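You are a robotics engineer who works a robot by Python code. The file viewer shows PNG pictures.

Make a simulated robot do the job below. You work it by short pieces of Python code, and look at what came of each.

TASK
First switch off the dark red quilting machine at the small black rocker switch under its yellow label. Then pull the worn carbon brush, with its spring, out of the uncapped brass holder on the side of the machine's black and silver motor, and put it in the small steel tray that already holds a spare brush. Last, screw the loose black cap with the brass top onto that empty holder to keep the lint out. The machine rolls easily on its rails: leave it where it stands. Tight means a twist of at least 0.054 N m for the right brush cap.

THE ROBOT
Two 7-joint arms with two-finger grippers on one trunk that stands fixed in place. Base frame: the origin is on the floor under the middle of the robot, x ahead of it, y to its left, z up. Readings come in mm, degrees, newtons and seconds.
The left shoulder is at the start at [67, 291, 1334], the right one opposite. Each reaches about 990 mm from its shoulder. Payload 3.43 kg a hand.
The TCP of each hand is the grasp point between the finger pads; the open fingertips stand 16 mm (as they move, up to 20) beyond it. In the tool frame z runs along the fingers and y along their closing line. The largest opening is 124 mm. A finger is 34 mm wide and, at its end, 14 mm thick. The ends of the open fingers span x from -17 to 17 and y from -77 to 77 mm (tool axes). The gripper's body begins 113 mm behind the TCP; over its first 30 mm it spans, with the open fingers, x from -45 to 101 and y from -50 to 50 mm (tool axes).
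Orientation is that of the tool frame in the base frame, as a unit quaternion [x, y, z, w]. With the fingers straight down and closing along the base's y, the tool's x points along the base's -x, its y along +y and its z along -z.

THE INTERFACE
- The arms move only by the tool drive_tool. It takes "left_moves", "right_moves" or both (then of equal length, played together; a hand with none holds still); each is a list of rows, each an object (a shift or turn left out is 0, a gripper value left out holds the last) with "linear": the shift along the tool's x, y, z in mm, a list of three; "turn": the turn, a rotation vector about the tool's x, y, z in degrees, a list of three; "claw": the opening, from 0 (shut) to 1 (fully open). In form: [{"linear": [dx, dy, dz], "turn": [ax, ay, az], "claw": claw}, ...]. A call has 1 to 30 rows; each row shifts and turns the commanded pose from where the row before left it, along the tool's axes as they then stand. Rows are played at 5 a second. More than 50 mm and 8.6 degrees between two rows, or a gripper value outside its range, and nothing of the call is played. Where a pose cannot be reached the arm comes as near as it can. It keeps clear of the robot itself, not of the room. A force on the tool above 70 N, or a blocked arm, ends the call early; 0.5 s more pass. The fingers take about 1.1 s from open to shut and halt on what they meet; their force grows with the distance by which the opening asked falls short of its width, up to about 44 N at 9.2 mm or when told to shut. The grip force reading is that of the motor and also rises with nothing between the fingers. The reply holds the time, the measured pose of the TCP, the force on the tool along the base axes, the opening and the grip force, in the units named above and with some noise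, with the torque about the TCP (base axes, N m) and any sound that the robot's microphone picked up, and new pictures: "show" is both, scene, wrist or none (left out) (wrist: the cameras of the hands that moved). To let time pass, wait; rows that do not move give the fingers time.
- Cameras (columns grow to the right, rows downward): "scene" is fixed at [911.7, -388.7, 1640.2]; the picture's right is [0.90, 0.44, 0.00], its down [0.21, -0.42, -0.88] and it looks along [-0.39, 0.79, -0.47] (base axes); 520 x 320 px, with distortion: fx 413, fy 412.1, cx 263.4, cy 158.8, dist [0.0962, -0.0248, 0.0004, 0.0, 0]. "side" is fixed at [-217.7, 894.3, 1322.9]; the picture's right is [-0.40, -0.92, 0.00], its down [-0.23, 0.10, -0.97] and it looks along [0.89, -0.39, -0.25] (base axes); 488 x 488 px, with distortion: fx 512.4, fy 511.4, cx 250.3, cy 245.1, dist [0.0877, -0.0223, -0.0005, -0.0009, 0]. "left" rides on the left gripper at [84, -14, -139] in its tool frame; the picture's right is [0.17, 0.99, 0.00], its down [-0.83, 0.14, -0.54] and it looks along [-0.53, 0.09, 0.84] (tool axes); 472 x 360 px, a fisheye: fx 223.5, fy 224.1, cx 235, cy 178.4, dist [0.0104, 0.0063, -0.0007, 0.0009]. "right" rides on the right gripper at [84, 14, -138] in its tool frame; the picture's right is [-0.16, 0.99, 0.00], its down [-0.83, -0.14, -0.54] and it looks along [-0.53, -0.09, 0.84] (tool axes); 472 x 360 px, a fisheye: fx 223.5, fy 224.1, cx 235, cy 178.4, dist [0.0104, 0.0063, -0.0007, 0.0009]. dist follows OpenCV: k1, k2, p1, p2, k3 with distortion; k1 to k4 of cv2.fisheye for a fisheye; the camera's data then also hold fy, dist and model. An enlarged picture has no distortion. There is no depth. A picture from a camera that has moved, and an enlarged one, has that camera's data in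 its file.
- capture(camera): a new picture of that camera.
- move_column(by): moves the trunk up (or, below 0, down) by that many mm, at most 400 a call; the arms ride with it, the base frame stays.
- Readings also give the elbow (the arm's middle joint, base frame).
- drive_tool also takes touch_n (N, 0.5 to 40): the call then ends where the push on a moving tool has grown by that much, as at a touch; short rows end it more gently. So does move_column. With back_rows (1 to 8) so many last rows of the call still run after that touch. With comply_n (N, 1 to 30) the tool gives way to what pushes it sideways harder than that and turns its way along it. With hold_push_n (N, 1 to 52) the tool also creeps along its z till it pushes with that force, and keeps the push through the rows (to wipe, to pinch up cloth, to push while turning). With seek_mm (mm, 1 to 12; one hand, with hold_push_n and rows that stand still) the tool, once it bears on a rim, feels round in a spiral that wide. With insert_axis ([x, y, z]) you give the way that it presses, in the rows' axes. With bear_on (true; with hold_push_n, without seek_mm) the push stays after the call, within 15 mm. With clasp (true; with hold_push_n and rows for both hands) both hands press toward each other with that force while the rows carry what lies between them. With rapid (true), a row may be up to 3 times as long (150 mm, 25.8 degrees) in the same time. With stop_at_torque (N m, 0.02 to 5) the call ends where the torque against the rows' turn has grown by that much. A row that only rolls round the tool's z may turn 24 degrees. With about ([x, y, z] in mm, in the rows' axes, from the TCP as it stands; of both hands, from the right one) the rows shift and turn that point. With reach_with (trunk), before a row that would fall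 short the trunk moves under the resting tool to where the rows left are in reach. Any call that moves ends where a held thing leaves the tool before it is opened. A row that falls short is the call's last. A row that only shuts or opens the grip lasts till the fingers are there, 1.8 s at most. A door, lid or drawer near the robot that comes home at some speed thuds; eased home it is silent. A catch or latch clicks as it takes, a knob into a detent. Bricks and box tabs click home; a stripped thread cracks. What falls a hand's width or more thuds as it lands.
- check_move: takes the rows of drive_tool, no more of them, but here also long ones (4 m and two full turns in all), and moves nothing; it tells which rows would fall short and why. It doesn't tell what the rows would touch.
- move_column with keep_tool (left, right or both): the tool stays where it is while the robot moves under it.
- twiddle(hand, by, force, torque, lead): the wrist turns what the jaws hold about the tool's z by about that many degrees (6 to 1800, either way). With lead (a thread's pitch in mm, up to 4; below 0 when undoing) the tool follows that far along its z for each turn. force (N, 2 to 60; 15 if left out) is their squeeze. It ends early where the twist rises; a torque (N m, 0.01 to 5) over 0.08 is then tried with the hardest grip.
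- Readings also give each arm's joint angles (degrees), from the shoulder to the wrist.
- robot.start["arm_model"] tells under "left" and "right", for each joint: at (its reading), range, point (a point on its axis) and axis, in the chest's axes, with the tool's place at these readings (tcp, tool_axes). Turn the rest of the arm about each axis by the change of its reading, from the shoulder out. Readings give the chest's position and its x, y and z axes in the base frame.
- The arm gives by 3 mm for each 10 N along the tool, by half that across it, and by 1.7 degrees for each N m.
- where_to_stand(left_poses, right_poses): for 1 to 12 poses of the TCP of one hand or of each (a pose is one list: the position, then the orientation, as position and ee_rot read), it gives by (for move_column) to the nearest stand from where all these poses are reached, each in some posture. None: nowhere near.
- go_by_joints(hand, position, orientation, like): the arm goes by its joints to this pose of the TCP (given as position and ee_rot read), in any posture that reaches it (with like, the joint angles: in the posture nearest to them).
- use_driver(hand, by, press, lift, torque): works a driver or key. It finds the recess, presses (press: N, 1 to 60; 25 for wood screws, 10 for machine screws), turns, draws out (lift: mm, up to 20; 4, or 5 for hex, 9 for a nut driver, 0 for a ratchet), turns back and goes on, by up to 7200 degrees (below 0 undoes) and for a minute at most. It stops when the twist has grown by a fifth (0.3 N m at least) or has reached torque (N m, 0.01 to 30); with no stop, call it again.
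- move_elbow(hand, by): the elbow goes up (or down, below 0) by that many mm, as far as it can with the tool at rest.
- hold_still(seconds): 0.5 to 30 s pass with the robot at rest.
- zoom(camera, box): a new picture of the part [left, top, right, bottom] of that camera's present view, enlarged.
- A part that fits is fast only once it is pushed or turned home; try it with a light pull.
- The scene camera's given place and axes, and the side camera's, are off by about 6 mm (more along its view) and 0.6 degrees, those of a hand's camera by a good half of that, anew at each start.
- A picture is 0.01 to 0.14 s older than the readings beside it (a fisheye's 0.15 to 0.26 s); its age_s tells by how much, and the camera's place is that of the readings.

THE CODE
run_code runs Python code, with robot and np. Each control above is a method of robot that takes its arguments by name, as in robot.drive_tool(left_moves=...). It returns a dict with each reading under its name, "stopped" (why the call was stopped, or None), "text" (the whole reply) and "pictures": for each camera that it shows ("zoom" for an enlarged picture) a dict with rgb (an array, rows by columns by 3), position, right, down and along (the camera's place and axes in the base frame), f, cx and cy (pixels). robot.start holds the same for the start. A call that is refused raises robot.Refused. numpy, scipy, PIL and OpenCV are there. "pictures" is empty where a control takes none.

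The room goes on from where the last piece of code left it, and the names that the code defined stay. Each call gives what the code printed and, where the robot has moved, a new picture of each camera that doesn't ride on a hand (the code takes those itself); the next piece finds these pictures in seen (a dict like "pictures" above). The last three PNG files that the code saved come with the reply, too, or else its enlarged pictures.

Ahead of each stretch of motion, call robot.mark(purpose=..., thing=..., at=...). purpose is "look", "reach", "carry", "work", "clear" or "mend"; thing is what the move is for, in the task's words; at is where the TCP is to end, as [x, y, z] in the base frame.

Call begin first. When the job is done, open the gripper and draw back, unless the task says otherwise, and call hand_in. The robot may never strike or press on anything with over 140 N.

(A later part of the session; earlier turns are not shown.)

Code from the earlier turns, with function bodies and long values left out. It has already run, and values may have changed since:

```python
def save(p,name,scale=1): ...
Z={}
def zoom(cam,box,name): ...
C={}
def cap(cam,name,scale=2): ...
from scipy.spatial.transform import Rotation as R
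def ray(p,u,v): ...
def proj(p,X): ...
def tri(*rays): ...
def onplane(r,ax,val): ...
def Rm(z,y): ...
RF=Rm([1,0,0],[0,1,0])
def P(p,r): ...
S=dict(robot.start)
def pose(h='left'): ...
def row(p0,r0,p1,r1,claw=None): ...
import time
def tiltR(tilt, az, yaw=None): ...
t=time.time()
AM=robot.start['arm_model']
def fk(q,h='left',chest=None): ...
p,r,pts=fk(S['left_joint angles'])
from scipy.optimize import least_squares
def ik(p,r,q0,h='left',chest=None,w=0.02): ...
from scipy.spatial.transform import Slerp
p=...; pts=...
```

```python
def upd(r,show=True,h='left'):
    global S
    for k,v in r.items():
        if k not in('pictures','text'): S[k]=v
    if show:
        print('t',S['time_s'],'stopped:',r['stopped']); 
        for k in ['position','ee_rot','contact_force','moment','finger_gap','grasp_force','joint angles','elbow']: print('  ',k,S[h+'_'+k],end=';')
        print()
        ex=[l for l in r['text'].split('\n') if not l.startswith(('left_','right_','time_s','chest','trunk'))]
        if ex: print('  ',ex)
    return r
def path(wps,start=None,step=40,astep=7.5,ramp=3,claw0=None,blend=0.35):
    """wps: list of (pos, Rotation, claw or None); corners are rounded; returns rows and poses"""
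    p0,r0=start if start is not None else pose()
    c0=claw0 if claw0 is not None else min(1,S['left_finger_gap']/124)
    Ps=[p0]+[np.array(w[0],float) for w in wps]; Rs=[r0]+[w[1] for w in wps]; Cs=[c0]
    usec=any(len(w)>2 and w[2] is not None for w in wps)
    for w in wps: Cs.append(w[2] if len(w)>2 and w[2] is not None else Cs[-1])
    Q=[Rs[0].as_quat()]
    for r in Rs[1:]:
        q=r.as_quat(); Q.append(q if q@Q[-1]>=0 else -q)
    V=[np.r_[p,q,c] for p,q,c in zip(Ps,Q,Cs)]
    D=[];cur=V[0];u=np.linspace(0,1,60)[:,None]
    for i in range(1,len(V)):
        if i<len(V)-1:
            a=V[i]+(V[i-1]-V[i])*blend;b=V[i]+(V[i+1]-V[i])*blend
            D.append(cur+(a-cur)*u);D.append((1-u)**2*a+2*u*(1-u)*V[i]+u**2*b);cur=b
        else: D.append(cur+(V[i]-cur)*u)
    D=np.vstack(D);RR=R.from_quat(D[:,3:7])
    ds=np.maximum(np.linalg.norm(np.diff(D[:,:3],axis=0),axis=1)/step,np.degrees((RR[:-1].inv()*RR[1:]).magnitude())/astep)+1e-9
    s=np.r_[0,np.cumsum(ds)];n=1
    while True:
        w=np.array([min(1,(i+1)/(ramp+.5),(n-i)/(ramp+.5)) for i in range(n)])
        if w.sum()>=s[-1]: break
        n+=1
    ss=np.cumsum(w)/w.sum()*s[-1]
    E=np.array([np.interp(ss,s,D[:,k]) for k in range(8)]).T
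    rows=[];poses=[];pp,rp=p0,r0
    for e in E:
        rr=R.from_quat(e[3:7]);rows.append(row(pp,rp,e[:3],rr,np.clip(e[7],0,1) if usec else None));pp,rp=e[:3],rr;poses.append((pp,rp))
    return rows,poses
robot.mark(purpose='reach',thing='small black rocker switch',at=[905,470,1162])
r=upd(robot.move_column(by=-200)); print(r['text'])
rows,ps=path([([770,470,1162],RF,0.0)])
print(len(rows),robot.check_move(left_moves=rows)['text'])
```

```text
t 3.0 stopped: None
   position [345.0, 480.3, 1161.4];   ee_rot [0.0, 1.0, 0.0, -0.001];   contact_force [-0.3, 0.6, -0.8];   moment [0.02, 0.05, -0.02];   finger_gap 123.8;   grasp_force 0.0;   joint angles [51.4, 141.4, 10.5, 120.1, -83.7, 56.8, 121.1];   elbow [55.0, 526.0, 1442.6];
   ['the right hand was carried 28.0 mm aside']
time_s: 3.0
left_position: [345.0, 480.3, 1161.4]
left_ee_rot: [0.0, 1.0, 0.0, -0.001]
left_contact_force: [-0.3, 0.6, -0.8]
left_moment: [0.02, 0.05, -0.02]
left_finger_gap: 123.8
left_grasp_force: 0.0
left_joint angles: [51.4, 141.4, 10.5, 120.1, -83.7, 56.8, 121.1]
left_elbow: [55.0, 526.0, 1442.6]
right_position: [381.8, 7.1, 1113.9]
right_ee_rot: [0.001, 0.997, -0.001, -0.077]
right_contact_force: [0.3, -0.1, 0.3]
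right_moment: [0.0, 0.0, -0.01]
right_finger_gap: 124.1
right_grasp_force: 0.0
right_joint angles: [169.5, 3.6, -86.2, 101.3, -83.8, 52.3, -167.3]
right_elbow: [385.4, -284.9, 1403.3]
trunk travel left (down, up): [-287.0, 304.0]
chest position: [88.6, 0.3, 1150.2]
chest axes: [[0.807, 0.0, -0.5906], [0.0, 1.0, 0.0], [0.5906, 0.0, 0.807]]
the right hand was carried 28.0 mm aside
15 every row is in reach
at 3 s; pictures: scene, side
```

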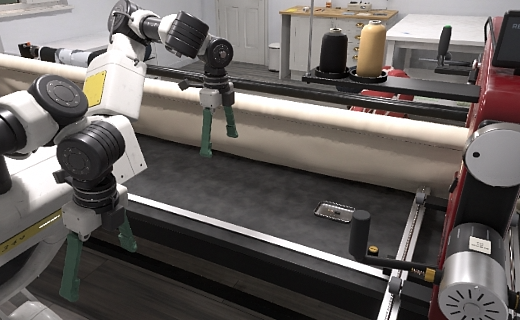

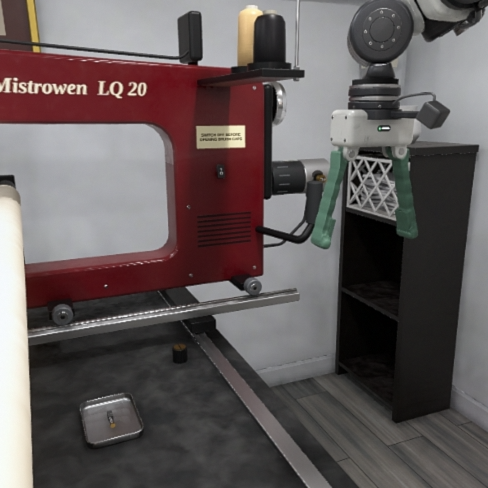

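```python
r=upd(robot.drive_tool(left_moves=rows))
p=cap('left','l1')
u,v=proj(p,[929,470,1183]);print(u,v)
zoom('left',[int(u-40),int(v-50),int(u+40),int(v+30)],'l1_sw')
```

```text
t 6.5 stopped: None
   position [770.1, 469.7, 1161.5];   ee_rot [0.001, 0.707, -0.001, 0.707];   contact_force [-0.2, 0.5, 0.3];   moment [0.02, 0.0, 0.02];   finger_gap 0.0;   grasp_force 41.0;   joint angles [2.7, 115.8, 21.6, 113.7, 11.3, -37.1, 107.2];   elbow [227.7, 634.9, 1268.7];
   ["left joints allow a turn about the tool's z of: [300.0, -70.0]"]
l1 (360, 472, 3) {'position': array([ 630. ,  455.1, 1078.9]), 'right': array([ 0.0036,  0.9862, -0.1657]), 'down': array([-0.5378,  0.1417,  0.8311]), 'along': array([0.8431, 0.0862, 0.5308]), 'f': 223.5, 'cx': 235.0, 'cy': 178.4, 'fy': 224.1, 'dist': array([ 0.0104,  0.0063, -0.0007,  0.0009]), 'model': 'fisheye', 'age_s': 0.252}
233.94755798307978 126.88998613359422
l1_sw (472, 472, 3) {'position': array([ 630. ,  455.1, 1078.9]), 'right': array([ 0.0036,  0.9862, -0.1657]), 'down': array([-0.5378,  0.1417,  0.8311]), 'along': array([0.8431, 0.0862, 0.5308]), 'f': 1192.4, 'cx': 247.7, 'cy': 591.5, 'age_s': 0.252}
at 7 s; pictures: scene, side, l1.png, l1_sw.png
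```

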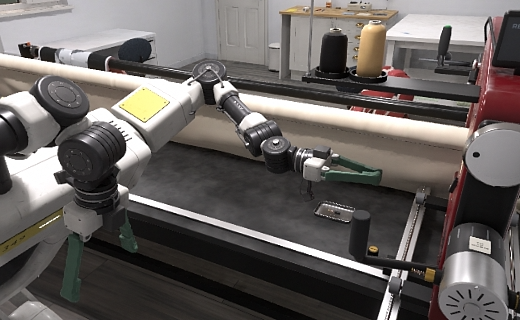

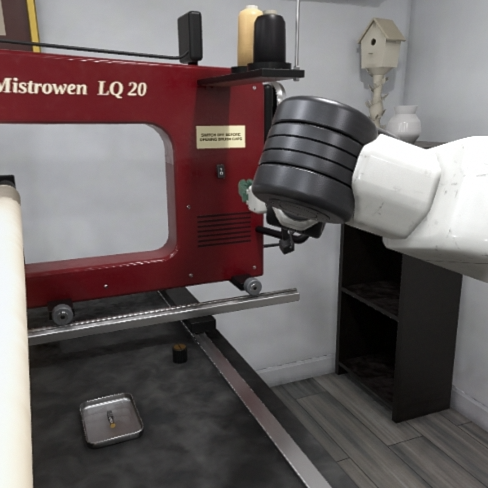

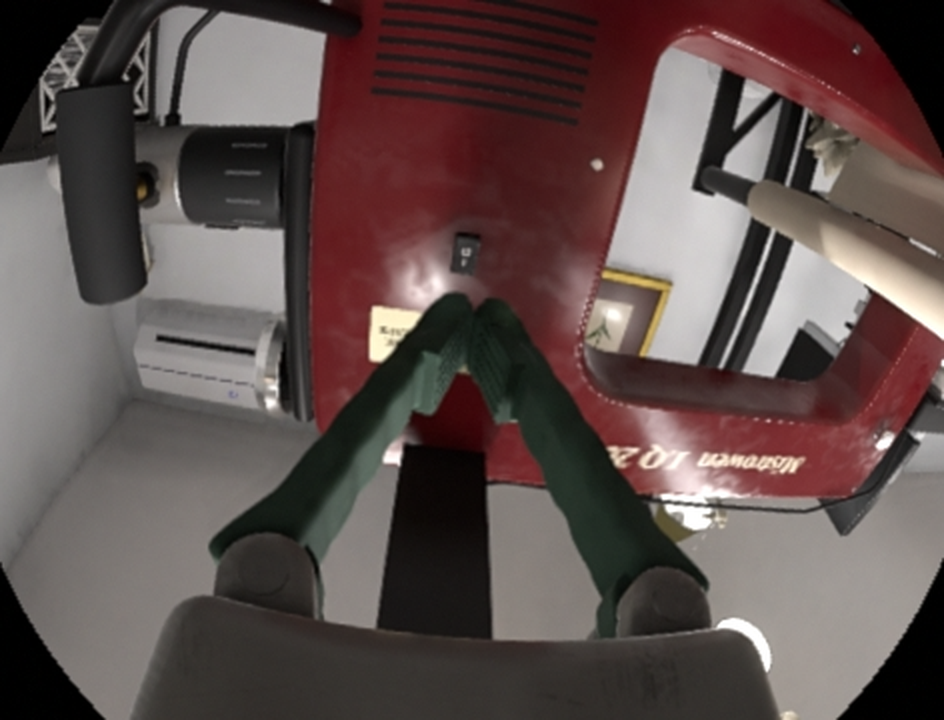

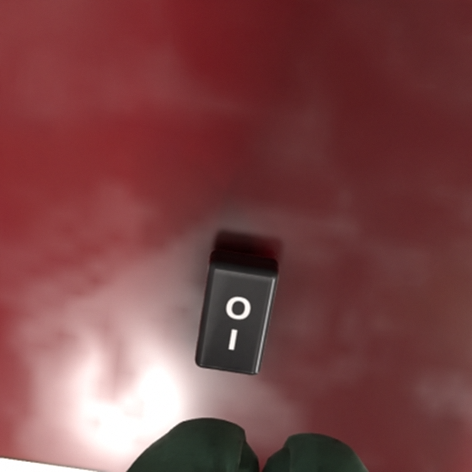

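```python
print('O',tri(ray(Z['l1_sw'],238,307.5),ray(Z['l_sw'],247,208)),tri(ray(Z['l1_sw'],238,307.5),ray(Z['s_sw2'],250,276),ray(Z['r_sw'],141.5,158),ray(Z['l_sw'],247,208),ray(Z['c_sw'],188,208)),onplane(ray(Z['l1_sw'],238,307.5),0,929))
print('low edge',onplane(ray(Z['l1_sw'],210,266),0,927),onplane(ray(Z['l1_sw'],278,277),0,927),'top edge',onplane(ray(Z['l1_sw'],228,371),0,933))
p=zoom('left',[195,135,275,215],'l1_f')
pp,rr=pose()
for t in [[0,0,20],[17,0,20],[-17,0,20],[0,0,0],[17,0,0],[-17,0,0]]: print(t,proj(p,pp+rr.apply(t)).round(0))
p=zoom('scene',[310,145,390,200],'c1_f')
for t in [[0,0,20],[17,0,20],[-17,0,20],[0,0,0],[17,0,0],[-17,0,0]]: print(t,proj(p,pp+rr.apply(t)).round(0))
p=zoom('side',[210,160,270,220],'s1_f')
for t in [[0,0,20],[17,0,20],[-17,0,20],[17,14,20],[-17,14,20]]: print(t,proj(p,pp+rr.apply(t)).round(0))
```

```text
O (array([ 926.6,  471.3, 1180.9]), [2.7, 2.7]) (array([ 928.3,  469.3, 1179.4]), [2.2, 1.7, 1.4, 4.7, 4.5]) [ 929.   468.8 1181.8]
low edge [ 927.   460.  1171.7] [ 927.   477.4 1171.6] top edge [ 933.   469.2 1201. ]
l1_f (472, 472, 3) {'position': array([ 630. ,  455.1, 1078.9]), 'right': array([ 0.0036,  0.9862, -0.1657]), 'down': array([-0.5378,  0.1417,  0.8311]), 'along': array([0.8431, 0.0862, 0.5308]), 'f': 1289.0, 'cx': 235.8, 'cy': 256.0, 'age_s': 0.252}
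[0, 0, 20] [245. 146.]
[17, 0, 20] [266.  34.]
[-17, 0, 20] [225. 247.]
[0, 0, 0] [245. 219.]
[17, 0, 0] [270.  99.]
[-17, 0, 0] [224. 327.]
c1_f (321, 520, 3) {'position': array([ 911.7, -388.7, 1640.2]), 'right': array([0.8958, 0.4445, 0.    ]), 'down': array([ 0.2071, -0.4173, -0.8849]), 'along': array([-0.3933,  0.7927, -0.4658]), 'f': 2408.0, 'cx': -241.7, 'cy': 80.5, 'age_s': 0.129}
[0, 0, 20] [448. 182.]
[17, 0, 20] [443. 219.]
[-17, 0, 20] [454. 145.]
[0, 0, 0] [398. 171.]
[17, 0, 0] [393. 208.]
[-17, 0, 0] [403. 134.]
s1_f (488, 488, 3) {'position': array([-217.7,  894.3, 1322.9]), 'right': array([-0.4003, -0.9164,  0.    ]), 'down': array([-0.2315,  0.1011, -0.9676]), 'along': array([ 0.8867, -0.3873, -0.2526]), 'f': 4167.6, 'cx': 327.5, 'cy': 691.6, 'age_s': 0.072}
[0, 0, 20] [273. 236.]
[17, 0, 20] [274. 300.]
[-17, 0, 20] [273. 172.]
[17, 14, 20] [225. 304.]
[-17, 14, 20] [224. 175.]
at 7 s; pictures: l1_f.png, c1_f.png, s1_f.png
```

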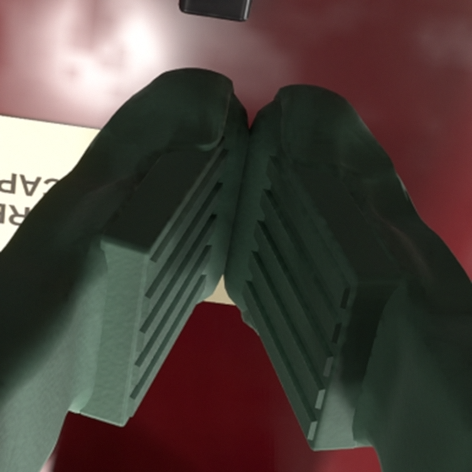

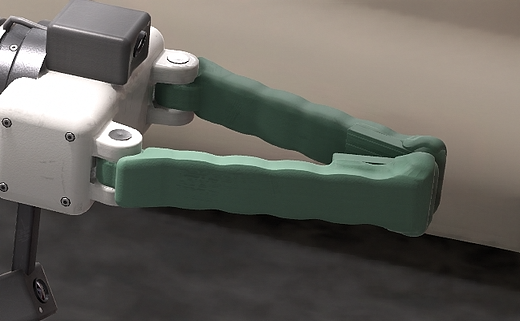

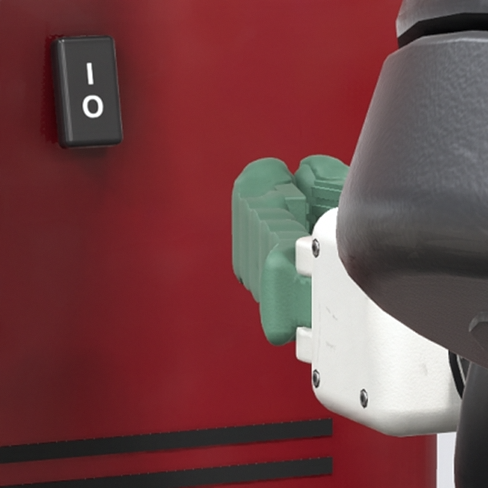

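```python
rows,ps=path([([903,470,1162],RF)])
r=upd(robot.drive_tool(left_moves=rows))
zoom('scene',[430,160,490,200],'c2_sw')
zoom('side',[205,155,245,195],'s2_sw')
```

```text
t 8.2 stopped: None
   position [903.5, 469.2, 1161.8];   ee_rot [-0.002, 0.707, 0.002, 0.707];   contact_force [0.0, 0.0, -0.6];   moment [-0.05, -0.02, -0.01];   finger_gap 0.0;   grasp_force 40.9;   joint angles [-15.5, 133.3, 30.0, 86.6, 12.2, -29.4, 121.1];   elbow [336.5, 561.3, 1284.7];
   ["left joints allow a turn about the tool's z of: [310.0, -70.0]"]
c2_sw (321, 520, 3) {'position': array([ 911.7, -388.7, 1640.2]), 'right': array([0.8958, 0.4445, 0.    ]), 'down': array([ 0.2071, -0.4173, -0.8849]), 'along': array([-0.3933,  0.7927, -0.4658]), 'f': 3352.6, 'cx': -1302.7, 'cy': -9.2, 'age_s': 0.091}
s2_sw (488, 488, 3) {'position': array([-217.7,  894.3, 1322.9]), 'right': array([-0.4003, -0.9164,  0.    ]), 'down': array([-0.2315,  0.1011, -0.9676]), 'along': array([ 0.8867, -0.3873, -0.2526]), 'f': 6259.9, 'cx': 552.4, 'cy': 1099.9, 'age_s': 0.1}
at 8 s; pictures: scene, side, c2_sw.png, s2_sw.png
```

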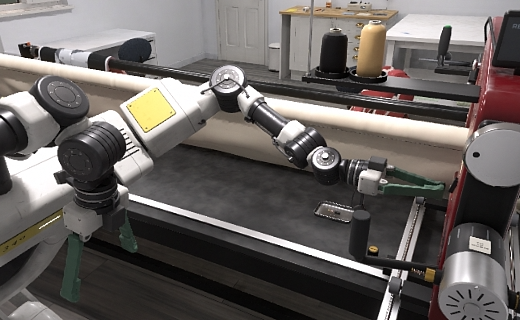

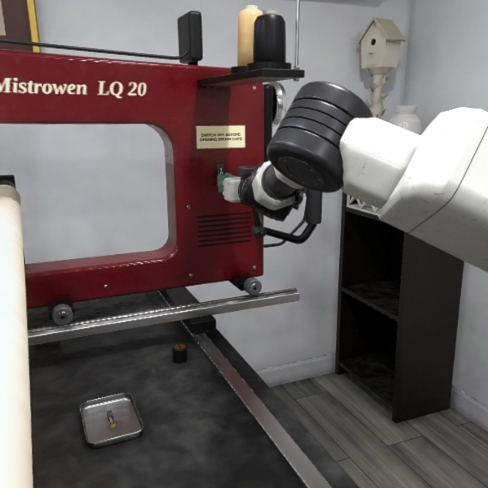

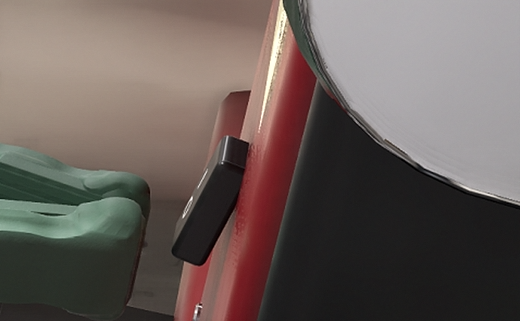

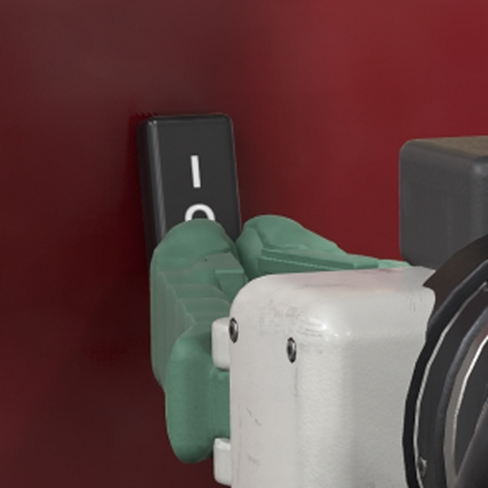

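```python
robot.mark(purpose='work',thing='small black rocker switch',at=[920,470,1162])
rows=[{'linear':[0,0,d]} for d in [3,3,2]+[1]*10]
r=upd(robot.drive_tool(left_moves=rows,touch_n=5))
zoom('scene',[430,160,490,200],'c3_sw')
zoom('side',[205,155,245,195],'s3_sw')
```

```text
t 10.7 stopped: stopped in row 10 (left hand): the force on the tool changed by as much as was asked; the commanded pose now lies on the row's line, as far along as the tool got
   position [915.0, 470.2, 1162.6];   ee_rot [0.0, 0.707, 0.002, 0.707];   contact_force [-2.0, -0.4, -0.1];   moment [0.0, -0.03, -0.02];   finger_gap 0.0;   grasp_force 37.5;   joint angles [-17.0, 134.5, 30.8, 83.7, 12.0, -28.2, 122.0];   elbow [345.6, 555.3, 1285.3];
   ["left joints allow a turn about the tool's z of: [310.0, -90.0]", 'heard: click', "stopped in row 10 (left hand): the force on the tool changed by as much as was asked; the commanded pose now lies on the row's line, as far along as the tool got"]
c3_sw (321, 520, 3) {'position': array([ 911.7, -388.7, 1640.2]), 'right': array([0.8958, 0.4445, 0.    ]), 'down': array([ 0.2071, -0.4173, -0.8849]), 'along': array([-0.3933,  0.7927, -0.4658]), 'f': 3352.6, 'cx': -1302.7, 'cy': -9.2, 'age_s': 0.076}
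s3_sw (488, 488, 3) {'position': array([-217.7,  894.3, 1322.9]), 'right': array([-0.4003, -0.9164,  0.    ]), 'down': array([-0.2315,  0.1011, -0.9676]), 'along': array([ 0.8867, -0.3873, -0.2526]), 'f': 6259.9, 'cx': 552.4, 'cy': 1099.9, 'age_s': 0.085}
at 11 s; pictures: scene, side, c3_sw.png, s3_sw.png
```

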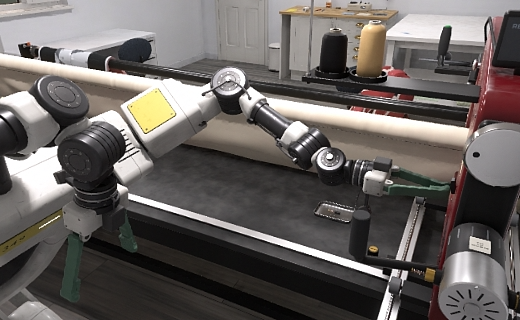

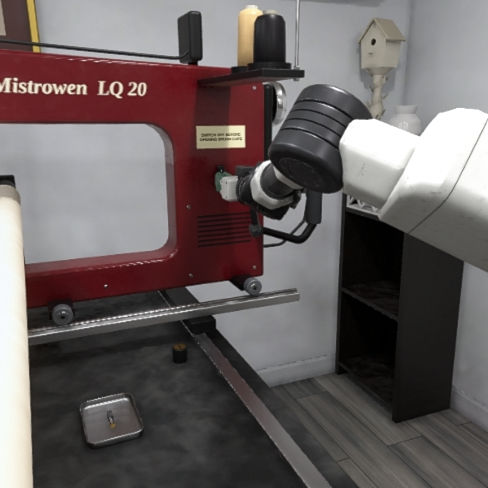

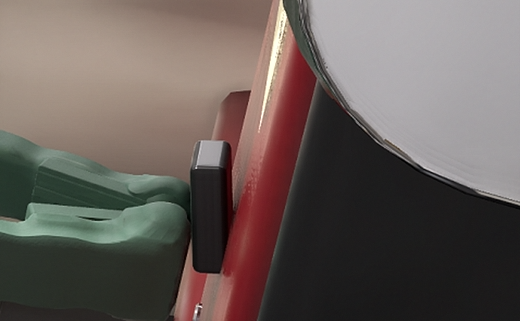

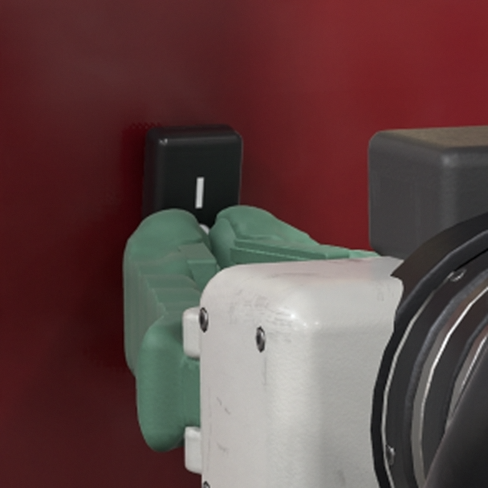

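```python
rows,ps=path([([700,470,1160],RF,0.0),([700,196,1154],RF,0.2),([830,196,1152],RF,0.2)],blend=0.3)
print(len(rows),robot.check_move(left_moves=rows)['text'])
print(np.array([p for p,_ in ps]).round(0).tolist())
robot.mark(purpose='reach',thing='worn carbon brush with its spring',at=[893,196,1152])
r=upd(robot.drive_tool(left_moves=rows))
p=cap('left','l2')
u,v=proj(p,[910,196,1153]);print(u,v)
zoom('left',[int(u-35),int(v-35),int(u+35),int(v+35)],'l2_br')
zoom('scene',[360,235,460,297],'c4_br')
```

```text
17 left hand would fall short: row 13 (row 13: joint 5, 7 at its end (1 is at the shoulder); short by 39.0 mm and 1.0 degrees; another posture of the arm reaches the last pose; with reach_with the robot looks for a place from which the rows are in reach)
[[904.0, 470.0, 1162.0], [881.0, 470.0, 1162.0], [847.0, 470.0, 1162.0], [807.0, 470.0, 1161.0], [768.0, 470.0, 1161.0], [730.0, 462.0, 1160.0], [706.0, 431.0, 1159.0], [700.0, 392.0, 1158.0], [700.0, 352.0, 1157.0], [700.0, 313.0, 1157.0], [700.0, 273.0, 1156.0], [704.0, 234.0, 1155.0], [723.0, 200.0, 1154.0], [762.0, 196.0, 1153.0], [796.0, 196.0, 1153.0], [819.0, 196.0, 1152.0], [830.0, 196.0, 1152.0]]
t 15.2 stopped: None
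   position [706.6, 235.0, 1154.4];   ee_rot [0.0, 0.705, -0.004, 0.709];   contact_force [0.2, -0.2, 0.2];   moment [0.01, -0.01, -0.01];   finger_gap 24.4;   grasp_force 0.0;   joint angles [-40.1, 138.8, 91.9, 130.0, -84.8, -75.2, 173.6];   elbow [408.1, 518.0, 1212.4];
   ['left hand out of reach, approached as far as the arm can: row 13 (row 13: joint 5, 7 at its end (1 is at the shoulder); short by 38.0 mm and 1.0 degrees)', "left joints allow a turn about the tool's z of: [360.0, -30.0]"]
l2 (360, 472, 3) {'position': array([ 565.8,  220.3, 1071.6]), 'right': array([ 0.0095,  0.9853, -0.1707]), 'down': array([-0.5432,  0.1484,  0.8263]), 'along': array([0.8396, 0.0848, 0.5367]), 'f': 223.5, 'cx': 235.0, 'cy': 178.4, 'fy': 224.1, 'dist': array([ 0.0104,  0.0063, -0.0007,  0.0009]), 'model': 'fisheye', 'age_s': 0.243}
212.67123357086888 98.53225339500695
l2_br (472, 472, 3) {'position': array([ 565.8,  220.3, 1071.6]), 'right': array([ 0.0095,  0.9853, -0.1707]), 'down': array([-0.5432,  0.1484,  0.8263]), 'along': array([0.8396, 0.0848, 0.5367]), 'f': 1267.3, 'cx': 382.9, 'cy': 732.0, 'age_s': 0.243}
c4_br (321, 520, 3) {'position': array([ 911.7, -388.7, 1640.2]), 'right': array([0.8958, 0.4445, 0.    ]), 'down': array([ 0.2071, -0.4173, -0.8849]), 'along': array([-0.3933,  0.7927, -0.4658]), 'f': 2147.7, 'cx': -487.4, 'cy': -388.4, 'age_s': 0.087}
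at 15 s; pictures: scene, side, l2.png, l2_br.png, c4_br.png
```

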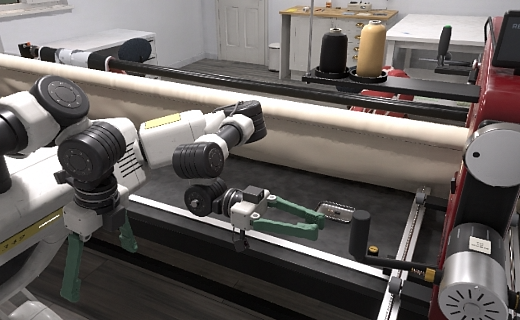

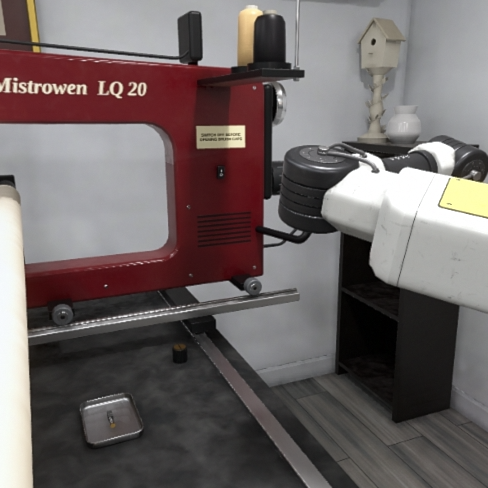

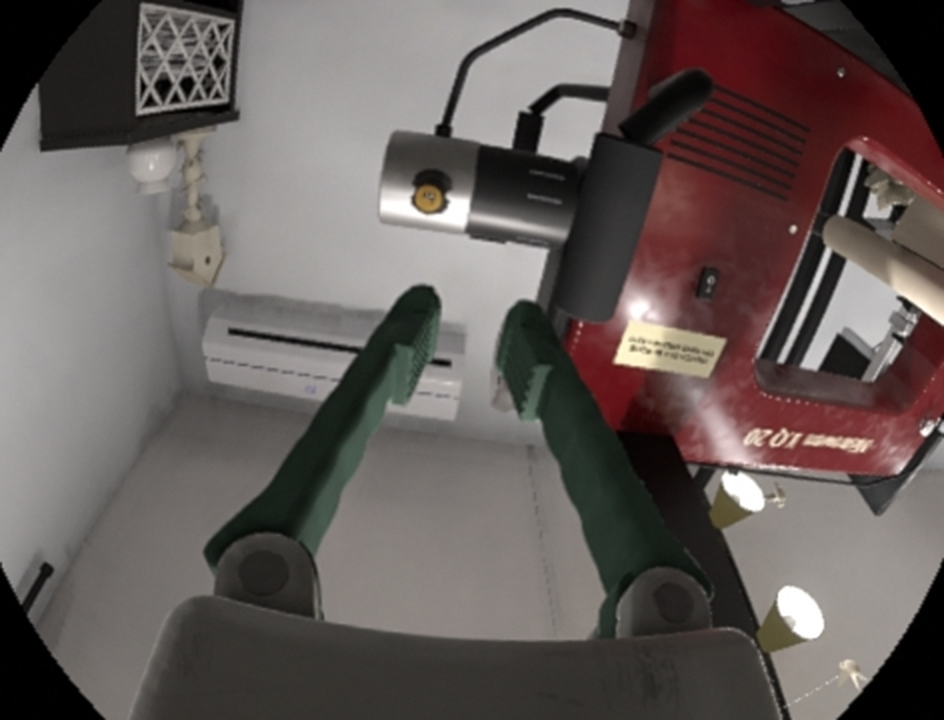

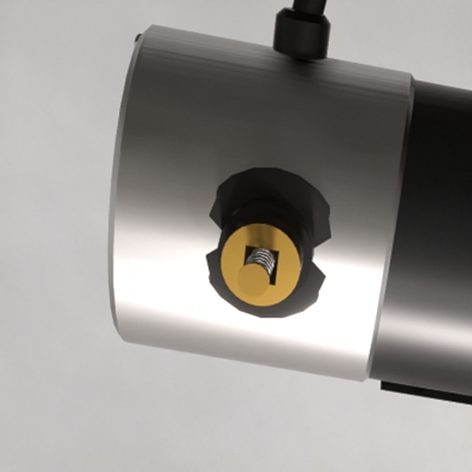

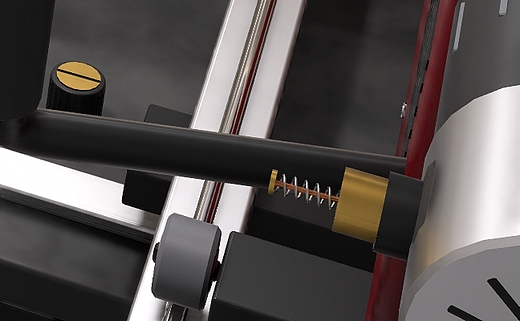

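```python
def ok(rows):
    t=robot.check_move(left_moves=rows)['text']; return t
def rollF(a): return RF*R.from_rotvec([0,0,a],degrees=True)
for n,w in dict(direct=[([830,196,1152],RF)],via=[([770,222,1153],RF),([830,196,1152],RF)]).items():
    rows,ps=path(w); rows2,_=path([([893,196,1152],RF)],start=ps[-1]); rows3,_=path([([800,196,1152],RF)],start=(np.array([893,196,1152.]),RF))
    print(n,len(rows),ok(rows+rows2+rows3))
print('disc',tri(ray(Z['l2_br'],253,279),ray(Z['c_brush'],76,146),ray(Z['s_brush'],303,283)),onplane(ray(Z['l2_br'],253,279),0,897))
print('mouth',tri(ray(Z['l2_br'],261,265),ray(Z['c_brush'],197,177),ray(Z['s_brush'],242,264)),onplane(ray(Z['l2_br'],261,265),0,917))
q=np.array(S['left_joint angles'])
for p in [[750,220,1153],[790,208,1153],[830,196,1152],[893,196,1152]]:
    q,e=ik(np.array(p),RF,q);print(p,q.round(0),round(e,1),fk(q)[2][3].round(0))
```

```text
direct 6 every row is in reach
via 6 every row is in reach
disc (array([ 896.3,  197. , 1153.3]), [1.6, 1.5, 0.3]) [ 897.   198.1 1154.6]
mouth (array([ 916.8,  197.3, 1154.4]), [1.7, 1.6, 0.2]) [ 917.   198.4 1155.7]
[750, 220, 1153] [-26. 141.  69. 122. -46. -72. 152.] 0.1 [ 389.  512. 1274.]
[790, 208, 1153] [-23. 145.  61. 115. -32. -68. 145.] 0.0 [ 397.  488. 1294.]
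[830, 196, 1152] [-27. 147.  62. 107. -23. -65. 134.] 0.0 [ 413.  477. 1276.]
[893, 196, 1152] [-40. 147.  74.  94. -10. -58. 112.] 0.0 [ 435.  475. 1213.]
at 15 s; pictures: scene, side
```

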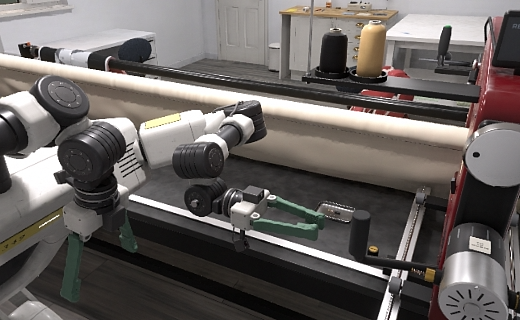

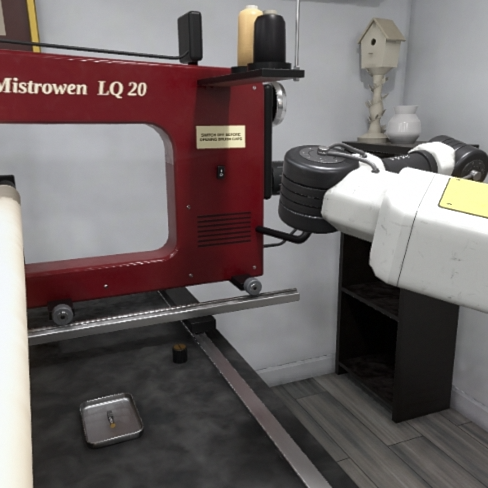

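```python
def go(wps,kw={},**pk):
    rows,ps=path(wps,**pk); t=ok(rows)
    if t!='every row is in reach':
        print('NOT MOVED',t); raise RuntimeError(t)
    return upd(robot.drive_tool(left_moves=rows,**kw))
r=go([([810,197,1153],RF),([860,197,1153],RF)],step=30)
p=cap('left','l3')
u,v=proj(p,[900,197,1153]);print(u,v)
zoom('left',[int(u-40),int(v-30),int(u+40),int(v+50)],'l3_br')
zoom('scene',[360,235,460,297],'c5_br')
```

```text
t 17.3 stopped: None
   position [860.8, 195.1, 1153.0];   ee_rot [0.002, 0.707, -0.001, 0.707];   contact_force [-0.4, -1.0, 0.0];   moment [0.01, -0.01, 0.02];   finger_gap 24.4;   grasp_force 0.0;   joint angles [-35.6, 145.3, 71.3, 101.0, -15.0, -61.9, 118.7];   elbow [425.9, 485.4, 1232.8];
   ["left joints allow a turn about the tool's z of: [290.0, -100.0]"]
l3 (360, 472, 3) {'position': array([ 720.9,  180.8, 1070.3]), 'right': array([ 0.0015,  0.9867, -0.1623]), 'down': array([-0.538 ,  0.1376,  0.8316]), 'along': array([0.8429, 0.0862, 0.5311]), 'f': 223.5, 'cx': 235.0, 'cy': 178.4, 'fy': 224.1, 'dist': array([ 0.0104,  0.0063, -0.0007,  0.0009]), 'model': 'fisheye', 'age_s': 0.256}
238.20614225429816 149.60972330450062
l3_br (472, 472, 3) {'position': array([ 720.9,  180.8, 1070.3]), 'right': array([ 0.0015,  0.9867, -0.1623]), 'down': array([-0.538 ,  0.1376,  0.8316]), 'along': array([0.8429, 0.0862, 0.5311]), 'f': 1275.2, 'cx': 218.0, 'cy': 351.1, 'age_s': 0.256}
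c5_br (321, 520, 3) {'position': array([ 911.7, -388.7, 1640.2]), 'right': array([0.8958, 0.4445, 0.    ]), 'down': array([ 0.2071, -0.4173, -0.8849]), 'along': array([-0.3933,  0.7927, -0.4658]), 'f': 2147.7, 'cx': -487.4, 'cy': -388.4, 'age_s': 0.066}
at 17 s; pictures: scene, side, l3.png, l3_br.png, c5_br.png
```

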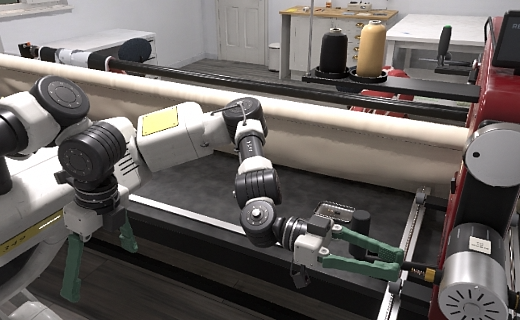

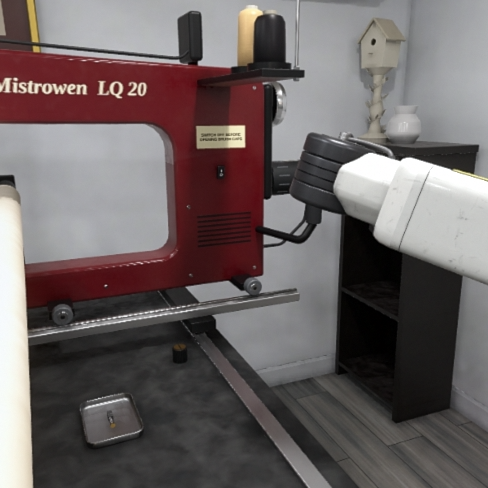

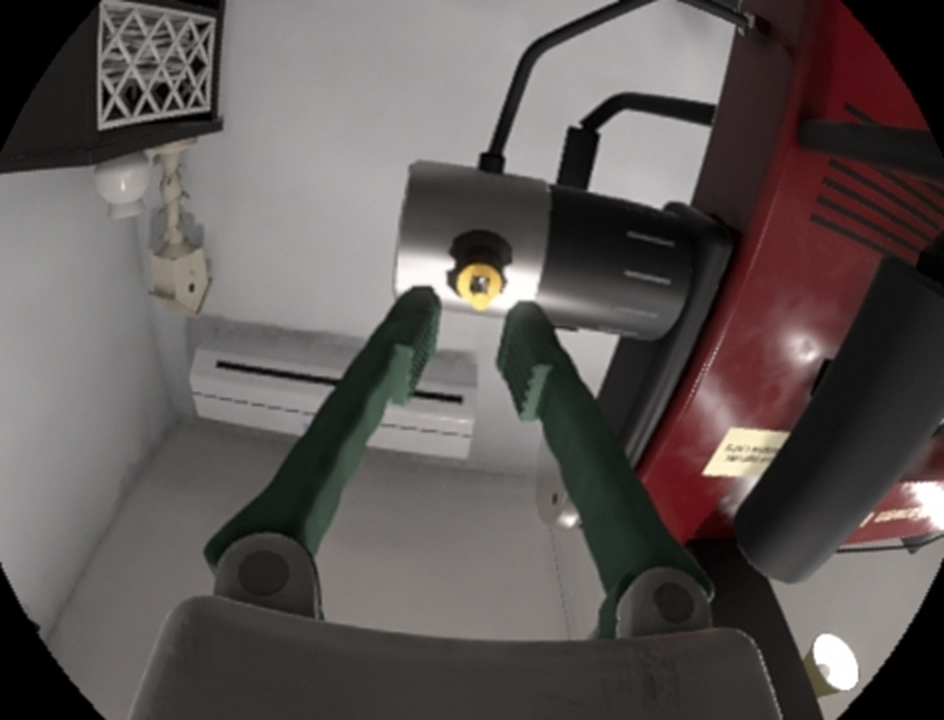

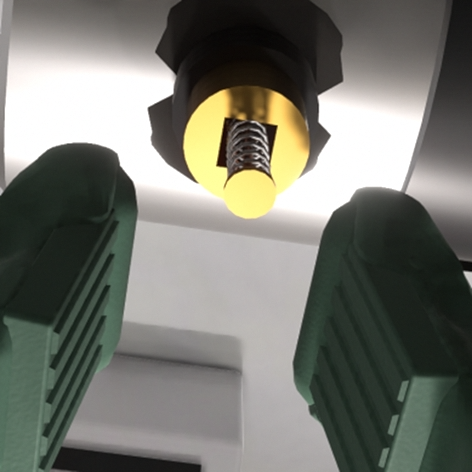

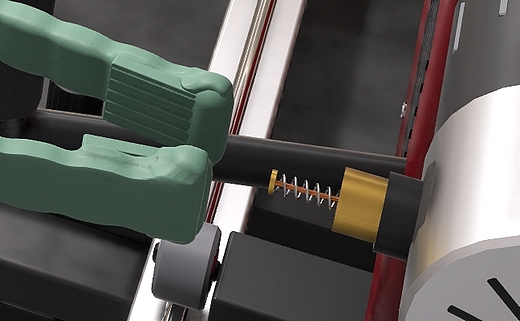

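```python
pp,rr=pose()
def tool(X): 
    pp,rr=pose(); return rr.inv().apply(np.array(X)-pp).round(1)
def toolplane(p,u,v,ax,val,ps=None):
    pp,rr=ps if ps is not None else pose(); o,d=ray(p,u,v); o=rr.inv().apply(o-pp); d=rr.inv().apply(d); return (o+d*(val-o[ax])/d[ax]).round(1)
p=Z['l3_br']
print('disc',onplane(ray(p,249,194),0,896.5),tri(ray(p,249,194),ray(Z['l2_br'],253,279)),tri(ray(p,249,194),ray(Z['c_brush'],76,146)))
print('mouth',onplane(ray(p,247,143),0,917),tri(ray(p,247,143),ray(Z['l2_br'],261,265)),tri(ray(p,247,143),ray(Z['c_brush'],197,177)))
print('holder dia',onplane(ray(p,184,135),0,917),onplane(ray(p,309,152),0,917),'disc dia',onplane(ray(p,223,190),0,896.5),onplane(ray(p,276,198),0,896.5))
print('pad rear corners',toolplane(p,52,325,0,13),toolplane(p,413,377,0,13),toolplane(p,52,325,0,15),toolplane(p,413,377,0,15))
print('tips',toolplane(p,137,200,2,11),toolplane(p,323,230,2,11),toolplane(p,120,345,2,11),toolplane(p,294,365,2,11))
ps1=(np.array([770.1,469.7,1161.5]),R.from_quat([0.001,0.707,-0.001,0.707]))
print('closed seam',toolplane(Z['l1_f'],249,127,2,10,ps1),toolplane(Z['l1_f'],223,277,2,10,ps1),'rear',toolplane(Z['l1_f'],148,250,0,13,ps1),toolplane(Z['l1_f'],358,283,0,13,ps1),toolplane(Z['l1_f'],125,426,0,-13,ps1),toolplane(Z['l1_f'],310,449,0,-13,ps1))
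for t in [[17,-19,17],[-17,-19,17],[17,19,17],[-17,19,17]]: print(t,proj(Z['c5_br'],pp+rr.apply(t)).round(0))
r=robot.capture(camera='side');print({k:r[k] for k in r if k.startswith('left_')})
```

```text
disc [ 896.5  198.8 1152.3] (array([ 900.8,  198.6, 1154.9]), [0.9, 0.9]) (array([ 896.3,  198.2, 1151.4]), [0.9, 0.9])
mouth [ 917.   199.  1152.8] (array([ 924.1,  198.8, 1156.6]), [1.1, 1.1]) (array([ 916.8,  198.5, 1152.2]), [0.7, 0.7])
holder dia [ 917.   188.5 1153.1] [ 917.   209.4 1152.7] disc dia [ 896.5  194.8 1152.3] [ 896.5  203.  1152.3]
pad rear corners [ 13.  -20.3 -28.7] [ 13.   17.5 -29.1] [ 15.  -20.2 -31.9] [ 15.   16.6 -32.2]
tips [  9.  -13.1  11. ] [ 8.6 11.8 11. ] [-13.6 -12.5  11. ] [-12.9  12.2  11. ]
closed seam [ 8.  -0.8 10. ] [-15.6  -0.4  10. ] rear [ 13.  -12.3 -30.7] [ 13.    9.2 -31.4] [-13.  -11.7 -27.4] [-13.    9.6 -27.2]
[17, -19, 17] [193. 240.]
[-17, -19, 17] [209. 159.]
[17, 19, 17] [216. 167.]
[-17, 19, 17] [231.  88.]
{}
at 17 s; pictures: none, as the robot has not moved
```

```python
r=go([([880,198.5,1153],RF),([893.5,198.5,1153],RF)],step=14,ramp=2)
p=zoom('left',[205,130,265,190],'l4_br')
zoom('scene',[385,245,460,292],'c6_br')
```

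```text
t 18.6 stopped: None
   position [893.4, 198.4, 1152.9];   ee_rot [0.001, 0.707, 0.0, 0.707];   contact_force [-0.3, -0.3, -0.6];   moment [0.01, 0.0, 0.03];   finger_gap 24.4;   grasp_force 0.1;   joint angles [-38.9, 146.6, 73.8, 94.0, -10.6, -57.6, 112.4];   elbow [436.4, 476.8, 1215.1];
   ["left joints allow a turn about the tool's z of: [280.0, -100.0]"]
l4_br (472, 472, 3) {'position': array([ 753.6,  184.3, 1070.9]), 'right': array([ 0.0016,  0.9864, -0.1647]), 'down': array([-0.5371,  0.1398,  0.8319]), 'along': array([0.8435, 0.0871, 0.53  ]), 'f': 1724.1, 'cx': 235.8, 'cy': 381.4, 'age_s': 0.227}
c6_br (321, 520, 3) {'position': array([ 911.7, -388.7, 1640.2]), 'right': array([0.8958, 0.4445, 0.    ]), 'down': array([ 0.2071, -0.4173, -0.8849]), 'along': array([-0.3933,  0.7927, -0.4658]), 'f': 2829.3, 'cx': -807.9, 'cy': -578.2, 'age_s': 0.104}
at 19 s; pictures: scene, side, l4_br.png, c6_br.png
```

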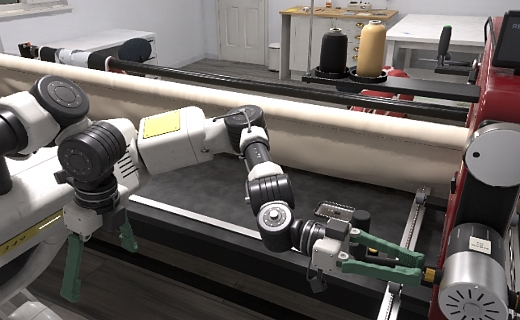

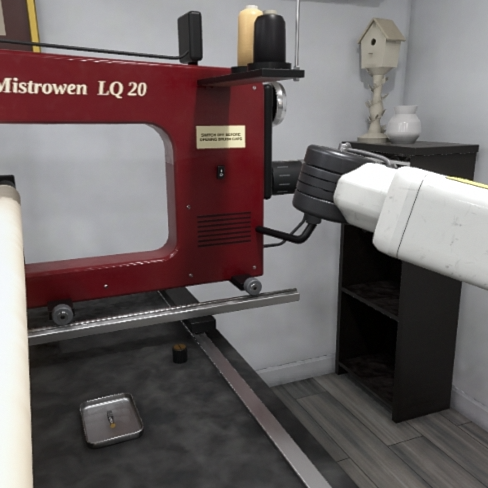

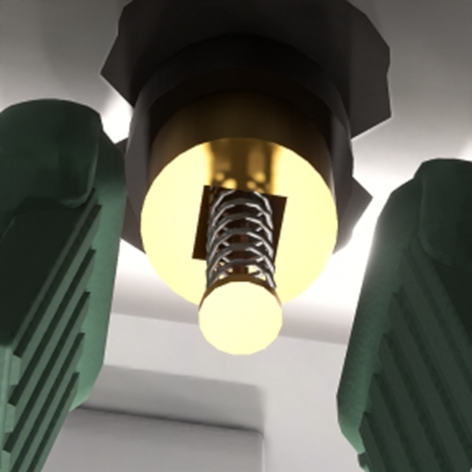

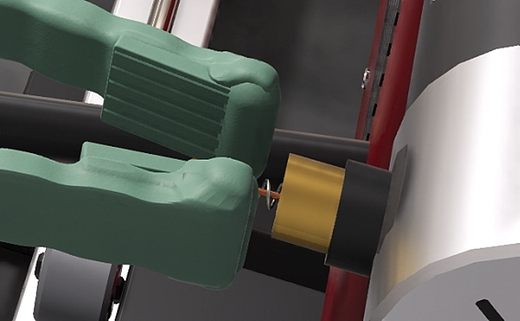

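```python
p=Z['l4_br'];print('mouth',onplane(ray(p,239,224),0,917),'disc',onplane(ray(p,240,319),0,896.5))
r=upd(robot.drive_tool(left_moves=[{'claw':0.035},{}]))
p=zoom('left',[205,130,265,190],'l5_br')
zoom('scene',[385,245,460,292],'c7_br')
```

```text
mouth [ 917.   198.2 1154. ] disc [ 896.5  198.3 1153.6]
t 19.3 stopped: None
   position [893.4, 198.3, 1153.0];   ee_rot [0.001, 0.708, 0.0, 0.707];   contact_force [0.0, 0.0, 0.3];   moment [0.02, -0.02, -0.03];   finger_gap 7.4;   grasp_force 34.2;   joint angles [-38.9, 146.7, 73.8, 94.0, -10.6, -57.6, 112.5];   elbow [436.4, 476.8, 1215.1];
   ["left joints allow a turn about the tool's z of: [280.0, -100.0]"]
l5_br (472, 472, 3) {'position': array([ 753.7,  184.3, 1071. ]), 'right': array([ 0.0017,  0.9864, -0.1647]), 'down': array([-0.537 ,  0.1399,  0.8319]), 'along': array([0.8435, 0.087 , 0.53  ]), 'f': 1724.1, 'cx': 235.8, 'cy': 381.4, 'age_s': 0.246}
c7_br (321, 520, 3) {'position': array([ 911.7, -388.7, 1640.2]), 'right': array([0.8958, 0.4445, 0.    ]), 'down': array([ 0.2071, -0.4173, -0.8849]), 'along': array([-0.3933,  0.7927, -0.4658]), 'f': 2829.3, 'cx': -807.9, 'cy': -578.2, 'age_s': 0.123}
at 19 s; pictures: scene, side, l5_br.png, c7_br.png
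```

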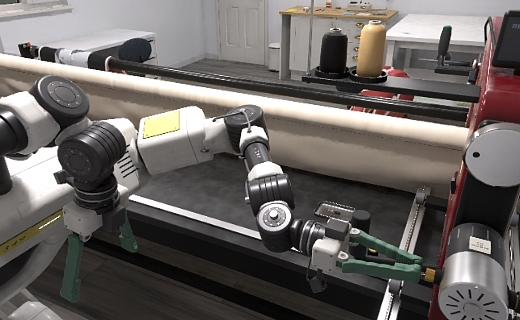

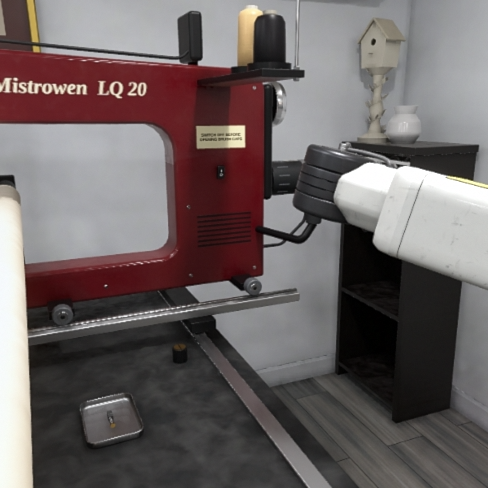

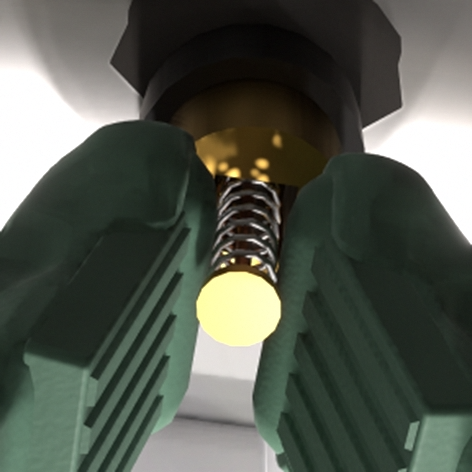

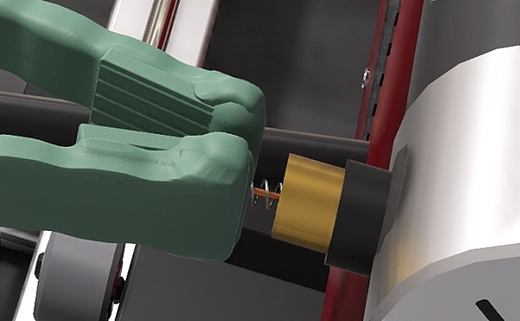

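```python
robot.mark(purpose='work',thing='worn carbon brush with its spring',at=[843,198.3,1153])
r=upd(robot.drive_tool(left_moves=[{'linear':[0,0,-d]} for d in [2,3,4,5,5,5,5,5,5,5,5]],touch_n=9))
p=zoom('left',[195,115,275,195],'l6_br')
zoom('scene',[365,240,450,293],'c8_br')
```

```text
t 21.9 stopped: None
   position [843.3, 197.8, 1152.9];   ee_rot [0.001, 0.708, 0.0, 0.706];   contact_force [0.5, -0.6, 0.1];   moment [-0.01, 0.0, -0.01];   finger_gap 7.4;   grasp_force 36.0;   joint angles [-38.8, 142.6, 76.3, 104.5, -15.0, -64.2, 114.3];   elbow [420.9, 496.4, 1212.2];
   ["left joints allow a turn about the tool's z of: [300.0, -100.0]"]
l6_br (472, 472, 3) {'position': array([ 705.4,  184.4, 1071.2]), 'right': array([ 4.000e-04,  9.863e-01, -1.648e-01]), 'down': array([-0.5381,  0.1391,  0.8313]), 'along': array([0.8429, 0.0884, 0.5308]), 'f': 1269.3, 'cx': 235.8, 'cy': 374.8, 'age_s': 0.254}
c8_br (321, 520, 3) {'position': array([ 911.7, -388.7, 1640.2]), 'right': array([0.8958, 0.4445, 0.    ]), 'down': array([ 0.2071, -0.4173, -0.8849]), 'along': array([-0.3933,  0.7927, -0.4658]), 'f': 2510.6, 'cx': -599.7, 'cy': -484.2, 'age_s': 0.065}
at 22 s; pictures: scene, side, l6_br.png, c8_br.png
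```

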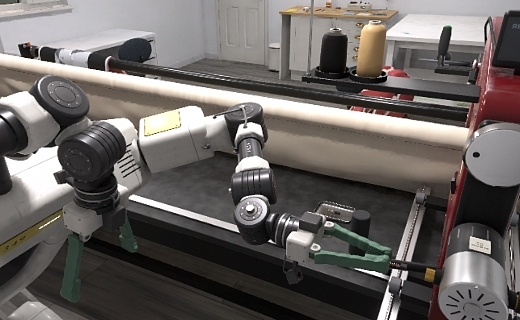

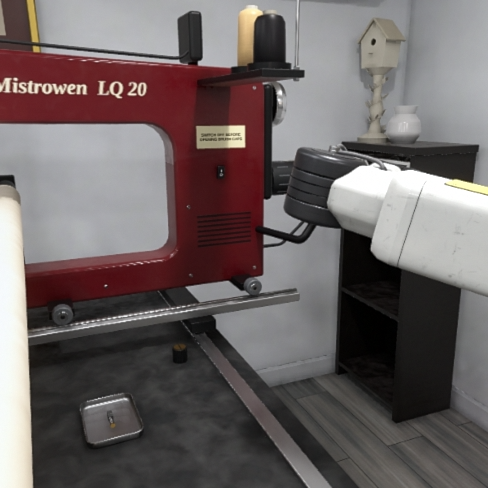

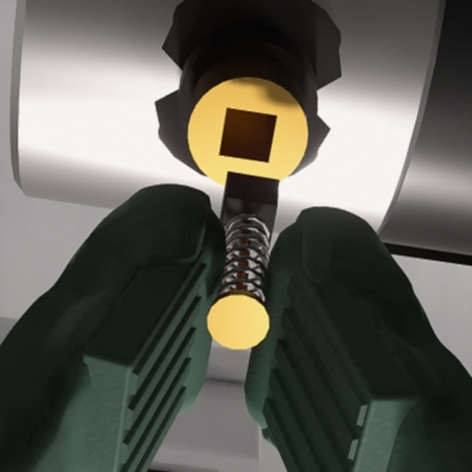

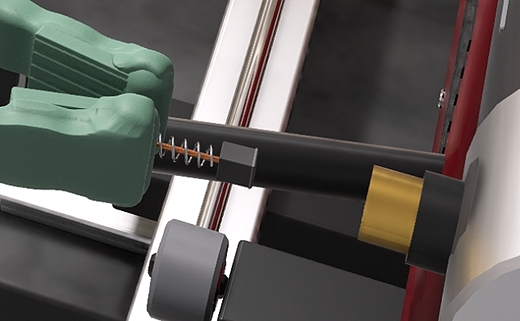

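```python
print('brush end',onplane(ray(Z['c8_br'],254,168),1,198),'mouth',onplane(ray(Z['l6_br'],248,134),0,917))
def yz(r):
    o,d=r; return o[1:].round(0),round(float(np.degrees(np.arctan2(d[2],d[1]))),1)
print('side right edge',yz(ray(Z['s_roll'],52,180)),yz(ray(Z['s_roll'],66,480)))
print('scene top',yz(ray(C['c0'],300,103)),'roll bottom',yz(ray(C['c0'],300,124)),'batting bottom',yz(ray(C['c0'],300,170)))
print('l0',[yz(ray(C['l0'],u/2,v/2)) for u,v in [(800,200),(862,200),(905,200)]])
print('l1',[yz(ray(C['l1'],u/2,v/2)) for u,v in [(850,205),(850,262)]])
print('r0',[yz(ray(C['r0'],u/2,v/2)) for u,v in [(915,290),(905,470),(930,490)]])
cap('left','l6')
cap('scene','c8')
```

```text
brush end [ 887.2  198.  1151.7] mouth [ 917.   200.4 1154.4]
side right edge (array([ 894., 1323.]), -87.3) (array([ 894., 1323.]), -86.9)
scene top (array([-389., 1640.]), -21.3) roll bottom (array([-389., 1640.]), -24.3) batting bottom (array([-389., 1640.]), -30.8)
l0 [(array([ 464., 1500.]), -48.4), (array([ 464., 1500.]), -41.5), (array([ 464., 1500.]), -36.9)]
l1 [(array([ 455., 1079.]), -2.7), (array([ 455., 1079.]), 5.2)]
r0 [(array([  21., 1491.]), -34.0), (array([  21., 1491.]), -25.9), (array([  21., 1491.]), -21.2)]
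l6 (360, 472, 3) {'position': array([ 705.4,  184.4, 1071.2]), 'right': array([ 4.000e-04,  9.863e-01, -1.648e-01]), 'down': array([-0.5381,  0.1391,  0.8313]), 'along': array([0.8429, 0.0884, 0.5308]), 'f': 223.5, 'cx': 235.0, 'cy': 178.4, 'fy': 224.1, 'dist': array([ 0.0104,  0.0063, -0.0007,  0.0009]), 'model': 'fisheye', 'age_s': 0.254}
c8 (320, 520, 3) {'position': array([ 911.7, -388.7, 1640.2]), 'right': array([0.8958, 0.4445, 0.    ]), 'down': array([ 0.2071, -0.4173, -0.8849]), 'along': array([-0.3933,  0.7927, -0.4658]), 'f': 413.0, 'cx': 263.4, 'cy': 158.8, 'fy': 412.1, 'dist': array([ 0.0962, -0.0248,  0.0004,  0.    ,  0.    ]), 'model': 'radial', 'age_s': 0.065}
at 22 s; pictures: l6.png, c8.png
```

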